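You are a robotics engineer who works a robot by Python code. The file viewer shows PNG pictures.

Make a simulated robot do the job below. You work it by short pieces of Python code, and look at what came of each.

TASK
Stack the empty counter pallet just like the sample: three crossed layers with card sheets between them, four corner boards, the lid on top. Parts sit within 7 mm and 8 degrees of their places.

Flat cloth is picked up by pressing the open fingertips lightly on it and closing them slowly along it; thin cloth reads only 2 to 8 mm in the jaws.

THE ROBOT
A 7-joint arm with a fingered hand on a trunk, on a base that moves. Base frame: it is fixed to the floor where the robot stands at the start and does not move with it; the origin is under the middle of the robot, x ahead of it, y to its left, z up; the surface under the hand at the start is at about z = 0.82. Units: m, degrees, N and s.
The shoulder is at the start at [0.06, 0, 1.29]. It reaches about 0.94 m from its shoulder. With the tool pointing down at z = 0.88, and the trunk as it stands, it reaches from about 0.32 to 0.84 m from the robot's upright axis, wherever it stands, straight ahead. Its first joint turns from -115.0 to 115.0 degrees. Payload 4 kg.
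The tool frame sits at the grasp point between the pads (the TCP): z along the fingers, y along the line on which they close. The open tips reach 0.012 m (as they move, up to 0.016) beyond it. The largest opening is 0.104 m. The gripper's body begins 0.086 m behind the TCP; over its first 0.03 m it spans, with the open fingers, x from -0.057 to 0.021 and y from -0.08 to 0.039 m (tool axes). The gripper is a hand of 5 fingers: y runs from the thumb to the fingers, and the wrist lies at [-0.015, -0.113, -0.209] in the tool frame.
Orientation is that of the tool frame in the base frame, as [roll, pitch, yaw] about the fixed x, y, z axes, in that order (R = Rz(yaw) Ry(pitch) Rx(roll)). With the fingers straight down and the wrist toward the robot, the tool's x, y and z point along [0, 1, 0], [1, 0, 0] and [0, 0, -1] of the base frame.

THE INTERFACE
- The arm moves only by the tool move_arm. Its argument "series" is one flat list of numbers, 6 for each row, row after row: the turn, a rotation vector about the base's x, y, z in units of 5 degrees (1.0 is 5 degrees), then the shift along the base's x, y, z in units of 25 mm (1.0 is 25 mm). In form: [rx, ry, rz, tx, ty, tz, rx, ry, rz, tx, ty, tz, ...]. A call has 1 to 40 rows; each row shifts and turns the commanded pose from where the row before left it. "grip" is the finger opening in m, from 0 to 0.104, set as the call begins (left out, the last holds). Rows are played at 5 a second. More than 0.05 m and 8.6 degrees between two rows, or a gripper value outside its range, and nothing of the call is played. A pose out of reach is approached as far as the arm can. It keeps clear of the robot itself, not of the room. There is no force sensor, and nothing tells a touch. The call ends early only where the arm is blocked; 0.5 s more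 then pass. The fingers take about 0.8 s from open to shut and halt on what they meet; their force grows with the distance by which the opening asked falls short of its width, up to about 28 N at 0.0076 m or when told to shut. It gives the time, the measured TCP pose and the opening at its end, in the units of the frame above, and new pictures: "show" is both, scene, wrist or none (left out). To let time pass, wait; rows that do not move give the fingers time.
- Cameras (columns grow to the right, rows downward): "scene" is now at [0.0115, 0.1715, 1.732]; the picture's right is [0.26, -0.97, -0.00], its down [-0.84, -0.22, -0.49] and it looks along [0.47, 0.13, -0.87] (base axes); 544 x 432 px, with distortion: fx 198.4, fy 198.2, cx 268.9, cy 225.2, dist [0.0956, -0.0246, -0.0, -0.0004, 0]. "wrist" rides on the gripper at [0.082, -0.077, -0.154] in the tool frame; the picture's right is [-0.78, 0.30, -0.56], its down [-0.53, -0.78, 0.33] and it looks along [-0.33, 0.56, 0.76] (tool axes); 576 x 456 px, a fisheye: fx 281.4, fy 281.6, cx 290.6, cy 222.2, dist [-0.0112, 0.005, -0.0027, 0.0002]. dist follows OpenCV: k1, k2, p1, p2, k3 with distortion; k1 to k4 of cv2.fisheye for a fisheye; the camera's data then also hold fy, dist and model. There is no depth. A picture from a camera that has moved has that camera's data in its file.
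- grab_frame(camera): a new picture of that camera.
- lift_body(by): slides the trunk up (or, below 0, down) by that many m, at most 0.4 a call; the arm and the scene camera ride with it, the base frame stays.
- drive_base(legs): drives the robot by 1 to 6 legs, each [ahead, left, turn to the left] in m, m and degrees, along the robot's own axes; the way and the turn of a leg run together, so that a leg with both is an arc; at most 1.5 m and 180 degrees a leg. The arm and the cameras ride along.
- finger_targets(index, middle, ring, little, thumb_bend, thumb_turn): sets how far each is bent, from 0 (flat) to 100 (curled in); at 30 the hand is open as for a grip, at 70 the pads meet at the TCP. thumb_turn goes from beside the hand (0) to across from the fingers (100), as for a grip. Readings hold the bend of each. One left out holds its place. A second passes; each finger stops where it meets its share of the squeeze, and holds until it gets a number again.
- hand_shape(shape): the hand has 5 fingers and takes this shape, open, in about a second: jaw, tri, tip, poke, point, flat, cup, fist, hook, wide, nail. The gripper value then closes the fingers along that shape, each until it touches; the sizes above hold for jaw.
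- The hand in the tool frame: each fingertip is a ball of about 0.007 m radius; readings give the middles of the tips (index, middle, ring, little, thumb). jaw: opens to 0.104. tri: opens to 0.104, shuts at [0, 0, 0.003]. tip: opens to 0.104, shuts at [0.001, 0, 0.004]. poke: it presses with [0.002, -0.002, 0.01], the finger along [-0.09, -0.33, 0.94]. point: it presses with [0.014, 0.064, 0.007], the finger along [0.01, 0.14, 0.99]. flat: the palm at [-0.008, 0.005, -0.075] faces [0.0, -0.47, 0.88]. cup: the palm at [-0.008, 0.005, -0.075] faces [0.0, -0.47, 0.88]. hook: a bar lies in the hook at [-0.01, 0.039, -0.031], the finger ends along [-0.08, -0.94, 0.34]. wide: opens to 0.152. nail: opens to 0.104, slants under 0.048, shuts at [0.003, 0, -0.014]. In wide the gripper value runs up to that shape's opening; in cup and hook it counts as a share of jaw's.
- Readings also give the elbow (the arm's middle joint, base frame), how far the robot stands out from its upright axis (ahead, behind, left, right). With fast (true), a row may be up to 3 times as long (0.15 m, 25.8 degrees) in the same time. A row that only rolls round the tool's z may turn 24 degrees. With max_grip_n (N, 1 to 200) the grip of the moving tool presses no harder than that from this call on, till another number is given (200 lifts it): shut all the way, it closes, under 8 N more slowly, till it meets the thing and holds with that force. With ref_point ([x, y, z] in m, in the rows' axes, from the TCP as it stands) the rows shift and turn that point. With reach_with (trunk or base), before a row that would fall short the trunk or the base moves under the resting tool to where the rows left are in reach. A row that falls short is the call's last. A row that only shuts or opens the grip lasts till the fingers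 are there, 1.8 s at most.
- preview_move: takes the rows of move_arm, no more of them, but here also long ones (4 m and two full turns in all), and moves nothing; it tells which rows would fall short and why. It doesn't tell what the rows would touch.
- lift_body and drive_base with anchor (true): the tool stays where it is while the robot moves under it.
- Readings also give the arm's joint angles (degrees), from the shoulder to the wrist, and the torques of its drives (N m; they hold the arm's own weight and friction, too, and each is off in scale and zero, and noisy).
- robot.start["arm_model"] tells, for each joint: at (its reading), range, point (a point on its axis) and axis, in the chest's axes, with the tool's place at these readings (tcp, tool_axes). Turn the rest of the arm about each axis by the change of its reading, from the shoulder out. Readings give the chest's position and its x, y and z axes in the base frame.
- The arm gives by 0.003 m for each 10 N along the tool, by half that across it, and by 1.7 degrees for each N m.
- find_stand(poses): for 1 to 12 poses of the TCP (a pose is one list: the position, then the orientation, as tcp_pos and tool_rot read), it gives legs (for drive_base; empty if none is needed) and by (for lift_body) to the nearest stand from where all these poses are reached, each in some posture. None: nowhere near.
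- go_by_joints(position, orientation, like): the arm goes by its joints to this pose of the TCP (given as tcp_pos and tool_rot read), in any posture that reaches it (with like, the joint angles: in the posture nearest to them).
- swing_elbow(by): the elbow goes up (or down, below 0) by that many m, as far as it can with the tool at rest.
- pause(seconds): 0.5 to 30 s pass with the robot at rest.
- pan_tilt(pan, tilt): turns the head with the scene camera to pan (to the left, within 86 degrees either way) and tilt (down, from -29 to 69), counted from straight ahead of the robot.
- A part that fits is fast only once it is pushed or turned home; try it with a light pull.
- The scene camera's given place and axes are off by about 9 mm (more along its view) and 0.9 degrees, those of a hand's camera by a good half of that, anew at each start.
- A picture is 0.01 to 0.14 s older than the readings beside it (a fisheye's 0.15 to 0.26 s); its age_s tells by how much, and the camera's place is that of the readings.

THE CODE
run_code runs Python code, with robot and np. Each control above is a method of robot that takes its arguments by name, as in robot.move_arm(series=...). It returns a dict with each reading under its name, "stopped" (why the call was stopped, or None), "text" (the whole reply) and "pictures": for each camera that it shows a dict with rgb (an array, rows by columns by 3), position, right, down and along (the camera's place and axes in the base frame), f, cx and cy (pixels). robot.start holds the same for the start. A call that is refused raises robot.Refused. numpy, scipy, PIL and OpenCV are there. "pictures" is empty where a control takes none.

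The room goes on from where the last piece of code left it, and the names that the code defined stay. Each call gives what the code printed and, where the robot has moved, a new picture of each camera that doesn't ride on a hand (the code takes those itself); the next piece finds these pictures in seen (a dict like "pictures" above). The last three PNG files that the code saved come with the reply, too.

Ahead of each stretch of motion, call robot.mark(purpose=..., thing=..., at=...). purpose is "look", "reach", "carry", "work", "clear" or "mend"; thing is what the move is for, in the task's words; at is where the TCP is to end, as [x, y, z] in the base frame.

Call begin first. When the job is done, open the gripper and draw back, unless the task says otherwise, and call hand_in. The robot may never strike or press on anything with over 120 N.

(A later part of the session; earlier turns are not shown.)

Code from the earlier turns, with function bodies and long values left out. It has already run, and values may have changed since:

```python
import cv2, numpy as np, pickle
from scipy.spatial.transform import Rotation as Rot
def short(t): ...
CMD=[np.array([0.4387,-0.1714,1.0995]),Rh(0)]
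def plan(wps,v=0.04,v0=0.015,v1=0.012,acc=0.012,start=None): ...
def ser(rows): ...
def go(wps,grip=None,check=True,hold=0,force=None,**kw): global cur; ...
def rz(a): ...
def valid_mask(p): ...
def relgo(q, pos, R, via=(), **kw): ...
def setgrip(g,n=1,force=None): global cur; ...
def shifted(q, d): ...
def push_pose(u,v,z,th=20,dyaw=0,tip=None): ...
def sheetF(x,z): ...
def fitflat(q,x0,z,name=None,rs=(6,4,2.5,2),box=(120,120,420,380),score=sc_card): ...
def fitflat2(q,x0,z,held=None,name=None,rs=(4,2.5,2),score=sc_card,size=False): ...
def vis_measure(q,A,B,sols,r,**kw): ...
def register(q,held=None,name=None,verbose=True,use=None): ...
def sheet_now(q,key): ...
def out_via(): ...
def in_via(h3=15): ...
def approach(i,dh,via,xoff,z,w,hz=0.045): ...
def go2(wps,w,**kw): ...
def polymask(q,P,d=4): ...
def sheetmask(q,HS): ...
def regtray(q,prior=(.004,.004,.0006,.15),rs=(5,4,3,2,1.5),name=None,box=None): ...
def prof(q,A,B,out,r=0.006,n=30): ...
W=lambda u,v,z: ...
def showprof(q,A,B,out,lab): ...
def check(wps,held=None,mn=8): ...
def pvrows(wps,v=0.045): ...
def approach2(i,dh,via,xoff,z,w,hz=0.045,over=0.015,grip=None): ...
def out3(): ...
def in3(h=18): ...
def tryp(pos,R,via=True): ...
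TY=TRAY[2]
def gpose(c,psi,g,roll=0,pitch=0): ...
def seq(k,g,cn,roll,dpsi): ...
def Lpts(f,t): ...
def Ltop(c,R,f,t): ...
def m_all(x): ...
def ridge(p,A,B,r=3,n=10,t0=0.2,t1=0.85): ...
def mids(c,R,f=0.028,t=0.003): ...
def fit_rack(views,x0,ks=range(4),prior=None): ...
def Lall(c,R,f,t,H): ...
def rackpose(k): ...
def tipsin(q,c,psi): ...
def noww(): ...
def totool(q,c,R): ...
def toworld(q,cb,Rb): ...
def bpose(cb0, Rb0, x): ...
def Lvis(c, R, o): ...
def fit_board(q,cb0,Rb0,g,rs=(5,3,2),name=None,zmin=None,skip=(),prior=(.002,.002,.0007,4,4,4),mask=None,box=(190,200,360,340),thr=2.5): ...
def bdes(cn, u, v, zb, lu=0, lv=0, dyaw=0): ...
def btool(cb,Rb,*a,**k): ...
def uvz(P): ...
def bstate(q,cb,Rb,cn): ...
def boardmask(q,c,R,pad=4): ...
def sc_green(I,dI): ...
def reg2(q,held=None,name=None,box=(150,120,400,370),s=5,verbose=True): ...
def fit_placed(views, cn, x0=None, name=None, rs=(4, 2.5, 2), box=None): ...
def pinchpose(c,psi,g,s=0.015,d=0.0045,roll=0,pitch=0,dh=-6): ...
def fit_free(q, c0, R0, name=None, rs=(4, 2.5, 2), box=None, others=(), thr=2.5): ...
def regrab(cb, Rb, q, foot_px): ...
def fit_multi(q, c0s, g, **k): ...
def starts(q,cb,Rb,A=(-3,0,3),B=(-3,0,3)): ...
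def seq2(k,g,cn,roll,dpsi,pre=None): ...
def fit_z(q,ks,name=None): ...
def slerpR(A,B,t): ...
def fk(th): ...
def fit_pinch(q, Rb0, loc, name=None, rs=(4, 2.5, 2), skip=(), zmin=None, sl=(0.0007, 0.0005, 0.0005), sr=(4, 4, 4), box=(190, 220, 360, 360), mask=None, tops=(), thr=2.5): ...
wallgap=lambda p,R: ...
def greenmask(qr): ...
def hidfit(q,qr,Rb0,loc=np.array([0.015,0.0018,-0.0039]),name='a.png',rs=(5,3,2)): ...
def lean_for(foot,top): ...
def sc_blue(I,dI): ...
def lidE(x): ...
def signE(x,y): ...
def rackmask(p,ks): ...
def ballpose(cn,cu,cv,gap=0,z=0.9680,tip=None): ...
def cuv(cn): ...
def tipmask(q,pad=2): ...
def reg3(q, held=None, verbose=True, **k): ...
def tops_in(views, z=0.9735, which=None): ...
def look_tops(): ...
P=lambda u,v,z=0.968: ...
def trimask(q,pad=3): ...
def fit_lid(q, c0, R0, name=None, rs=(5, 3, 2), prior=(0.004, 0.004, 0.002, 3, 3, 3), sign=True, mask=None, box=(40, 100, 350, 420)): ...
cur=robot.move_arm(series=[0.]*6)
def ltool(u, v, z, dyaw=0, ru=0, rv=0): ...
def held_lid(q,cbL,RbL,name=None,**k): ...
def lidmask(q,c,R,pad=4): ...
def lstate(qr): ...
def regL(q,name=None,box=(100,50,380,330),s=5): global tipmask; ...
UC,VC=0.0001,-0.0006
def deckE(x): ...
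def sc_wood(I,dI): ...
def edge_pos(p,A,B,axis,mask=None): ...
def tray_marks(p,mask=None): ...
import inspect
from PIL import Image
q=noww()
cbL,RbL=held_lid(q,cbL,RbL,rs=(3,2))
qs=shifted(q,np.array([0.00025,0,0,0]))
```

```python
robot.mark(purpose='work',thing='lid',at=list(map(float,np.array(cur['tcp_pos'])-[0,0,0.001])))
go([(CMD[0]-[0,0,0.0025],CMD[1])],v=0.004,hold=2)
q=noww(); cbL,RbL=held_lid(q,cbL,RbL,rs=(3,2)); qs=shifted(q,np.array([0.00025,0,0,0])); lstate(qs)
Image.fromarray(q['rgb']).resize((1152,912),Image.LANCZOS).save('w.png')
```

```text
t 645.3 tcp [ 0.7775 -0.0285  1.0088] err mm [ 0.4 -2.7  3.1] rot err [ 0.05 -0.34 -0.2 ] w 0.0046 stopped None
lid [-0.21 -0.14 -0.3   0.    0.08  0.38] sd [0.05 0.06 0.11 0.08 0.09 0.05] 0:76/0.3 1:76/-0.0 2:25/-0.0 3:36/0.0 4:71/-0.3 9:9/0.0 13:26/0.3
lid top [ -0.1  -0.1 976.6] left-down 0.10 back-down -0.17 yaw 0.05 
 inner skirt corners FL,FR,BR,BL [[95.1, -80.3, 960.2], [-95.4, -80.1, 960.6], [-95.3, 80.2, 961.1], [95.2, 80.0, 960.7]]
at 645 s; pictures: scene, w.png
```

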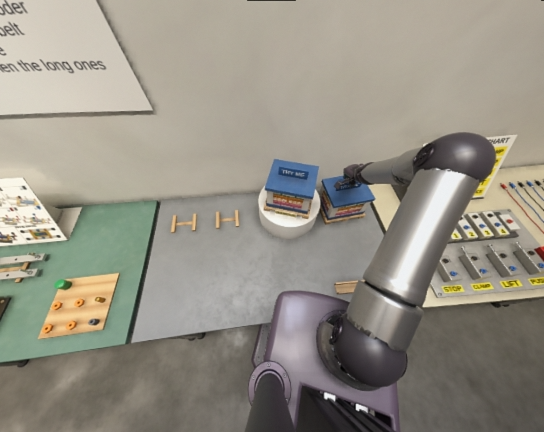

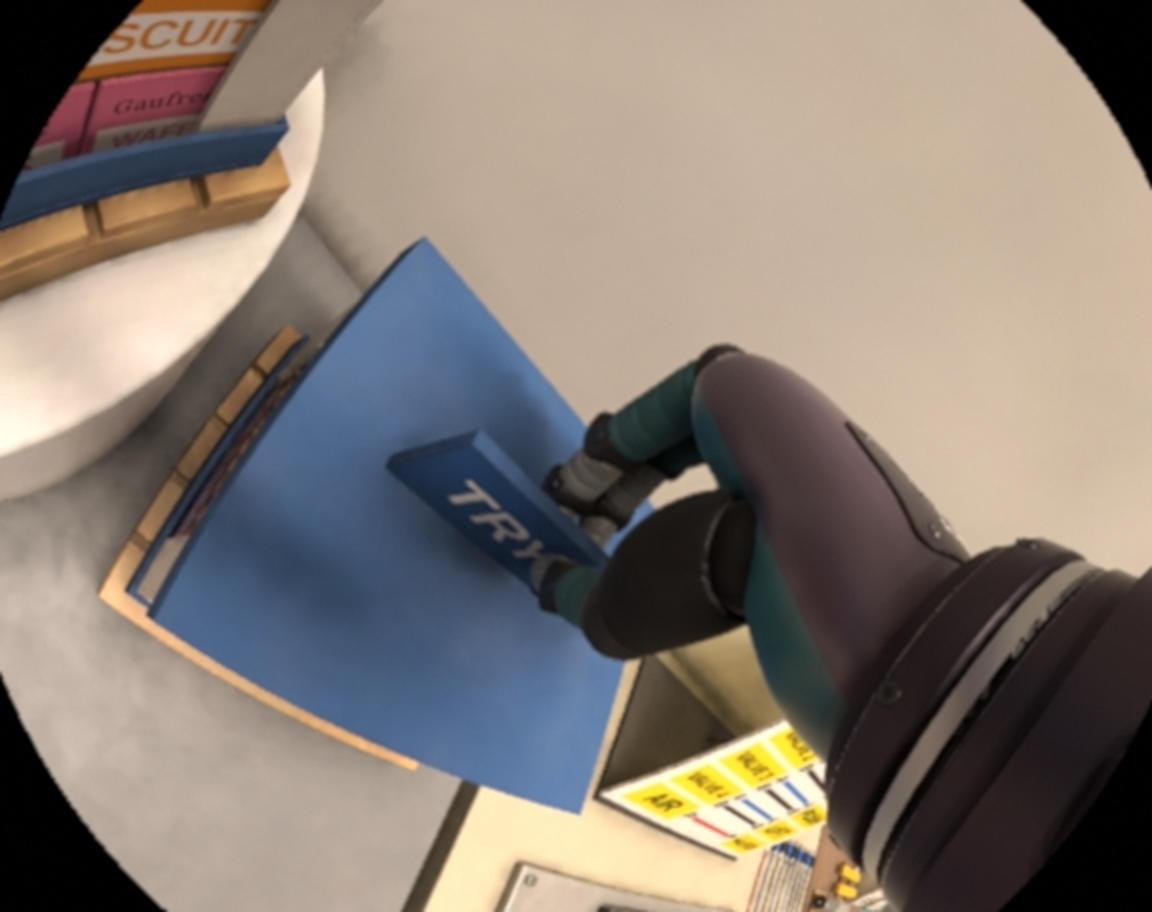

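```python
Pend=np.array([0.58,-0.125,1.10])
robot.mark(purpose='clear',thing='lid',at=list(map(float,Pend)))
wps=[(CMD[0]+[0,0,0.065],CMD[1],0.025),(Pend,CMD[1])]
rows,Pq,Rq=plan(wps)
print(len(rows)); print(short(robot.preview_move(series=ser(rows[:40]))['text']))
print(np.round(uvz(Pq)*1000).tolist())
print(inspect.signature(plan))
setgrip(0.04,n=2,force=200)
```

```text
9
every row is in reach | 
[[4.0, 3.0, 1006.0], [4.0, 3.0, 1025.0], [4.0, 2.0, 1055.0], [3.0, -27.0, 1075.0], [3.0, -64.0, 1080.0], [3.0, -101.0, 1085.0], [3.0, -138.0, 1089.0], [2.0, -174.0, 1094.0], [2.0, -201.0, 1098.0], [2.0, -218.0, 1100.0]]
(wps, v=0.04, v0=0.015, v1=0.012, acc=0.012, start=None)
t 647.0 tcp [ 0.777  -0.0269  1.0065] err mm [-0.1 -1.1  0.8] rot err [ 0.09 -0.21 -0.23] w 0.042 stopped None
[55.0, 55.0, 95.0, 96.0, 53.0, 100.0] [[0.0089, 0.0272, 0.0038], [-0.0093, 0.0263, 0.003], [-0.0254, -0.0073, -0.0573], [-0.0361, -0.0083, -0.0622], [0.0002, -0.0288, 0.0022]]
at 647 s; pictures: scene
```

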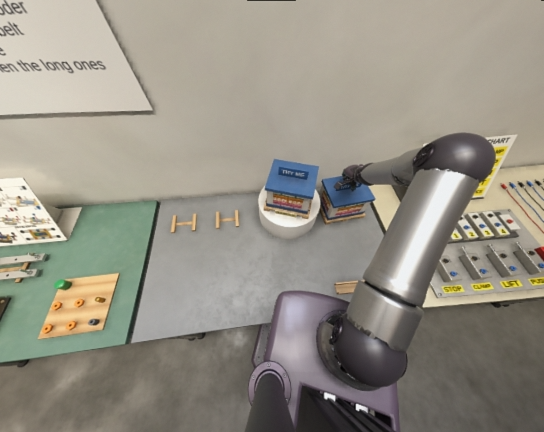

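```python
wps=[(CMD[0]+[0,0,0.075],CMD[1],0.02),(Pend,CMD[1])]
go(wps,v=0.028,v0=0.012,hold=1)
q=noww()
Image.fromarray(q['rgb']).resize((1152,912),Image.LANCZOS).save('w.png')
s=robot.grab_frame(camera='scene')['pictures']['scene']
Image.fromarray(s['rgb'][140:250,245:395]).resize((1200,880),Image.LANCZOS).save('s.png')
```

```text
t 650.0 tcp [ 0.5807 -0.1261  1.0994] err mm [ 0.7 -1.1 -0.6] rot err [ 0.14 -0.29 -0.2 ] w 0.042 stopped None
at 650 s; pictures: scene, w.png, s.png
```

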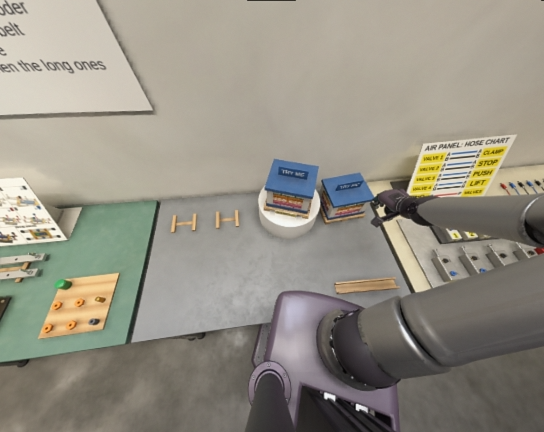

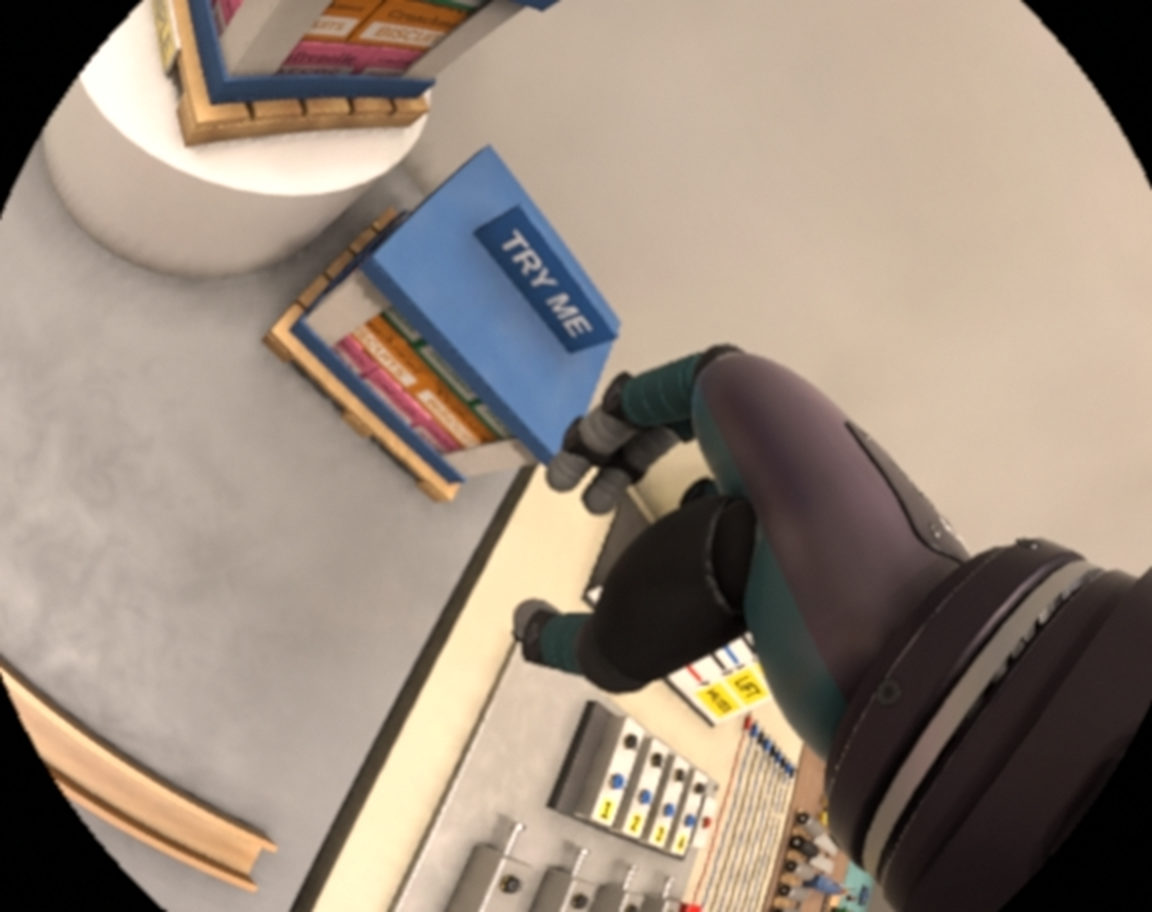

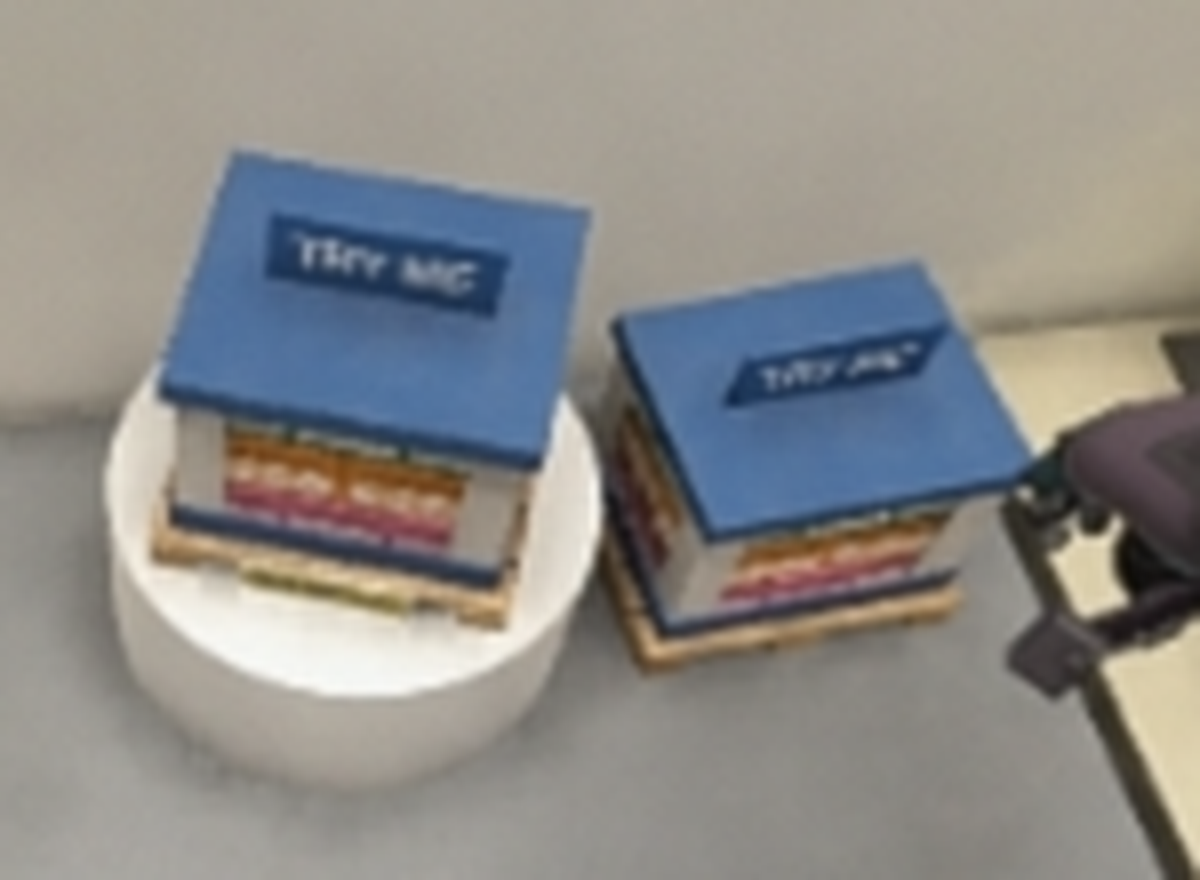

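```python
c0=W(0,0,0.9765);R0=rz(TY)
c,R=fit_lid(q,c0,R0,'lidfit.png')
print(np.round(uvz(c)*1000,1), np.round(Rot.from_matrix(rz(TY).T@R).as_rotvec(degrees=True),2))
try: print(tray_marks(q,valid_mask(q)))
except Exception as e: print(e)
Image.fromarray(q['rgb'][60:270,120:330]).resize((1050,1050),Image.LANCZOS).rotate(42,resample=Image.BICUBIC).save('z.png')
```

```text
lid [ 0.8  -0.88 -2.19  0.39 -0.12  0.15] sd [0.48 0.19 0.44 0.15 0.12 0.13] 1:41/-0.1 2:15/-0.0 3:34/-0.0 4:25/-0.0 5:42/0.1 9:25/-0.0 13:23/-0.2
[ -1.1   0.3 974.3] [ 0.39 -0.12  0.15]
operands could not be broadcast together with shapes (0,) (3,)
at 650 s; pictures: lidfit.png, z.png
```

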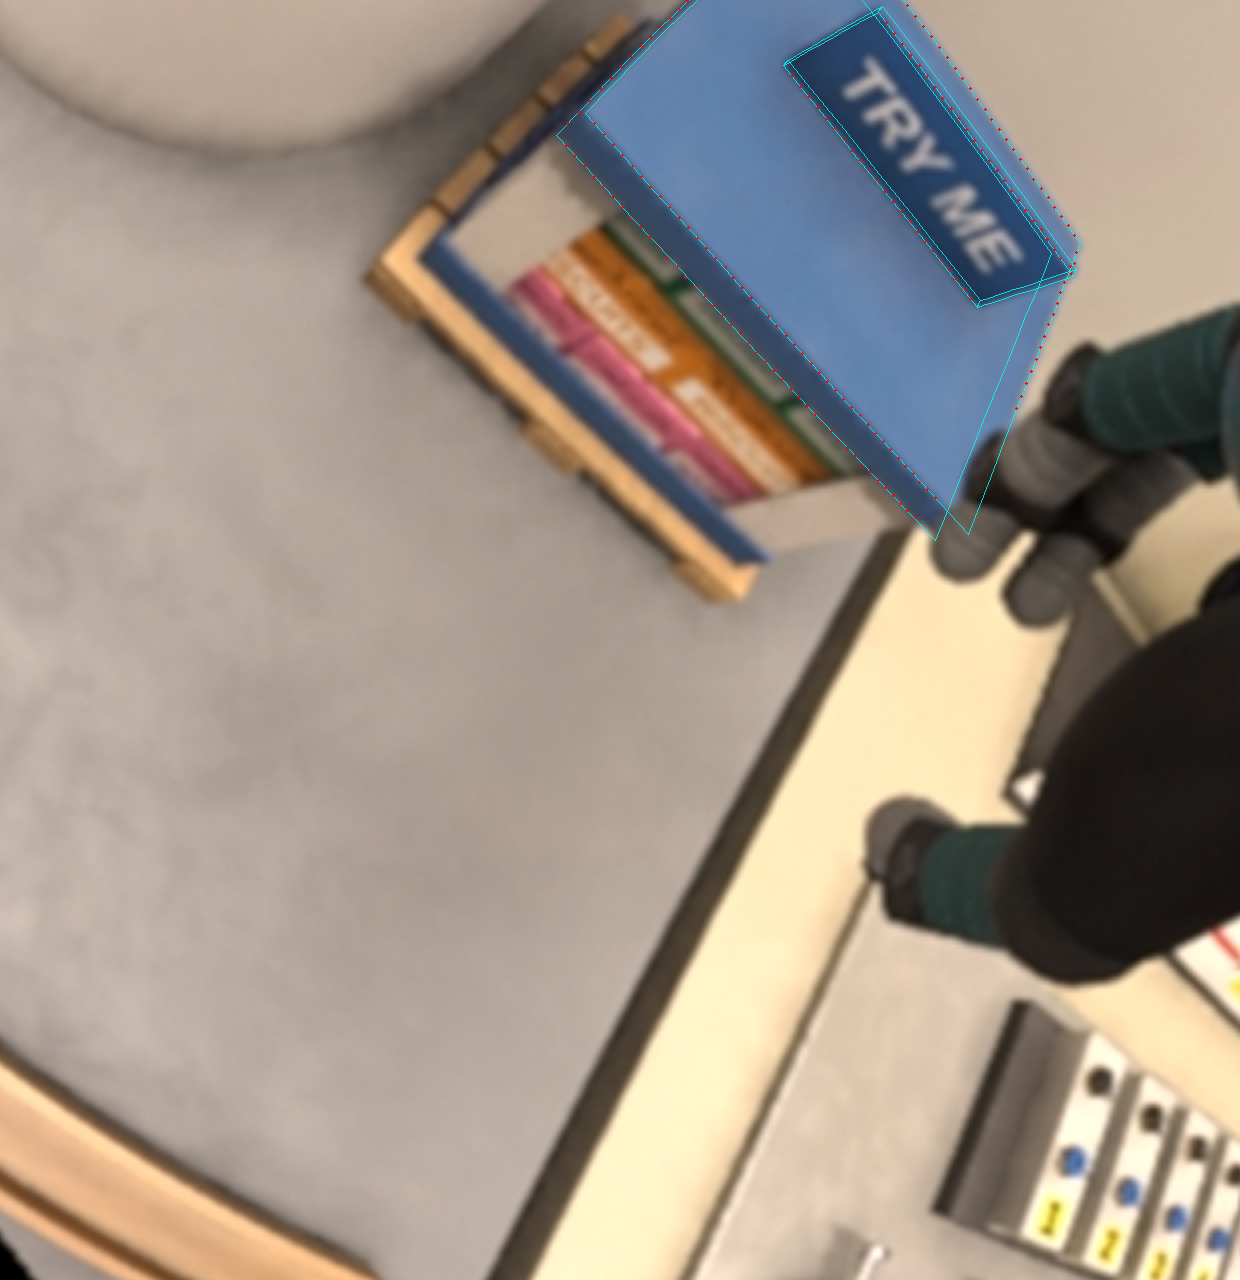

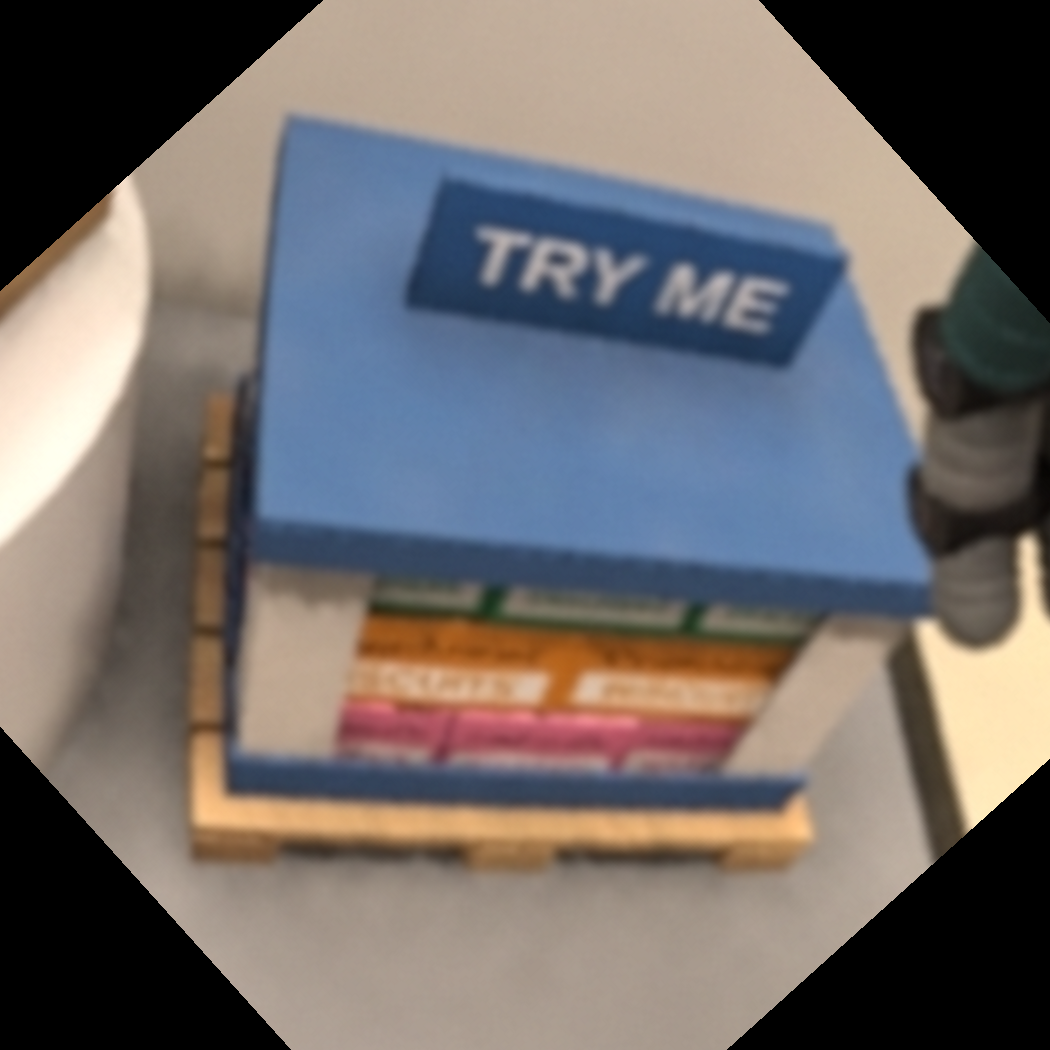

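Request:
hand_in()

```text
Handed in.
```

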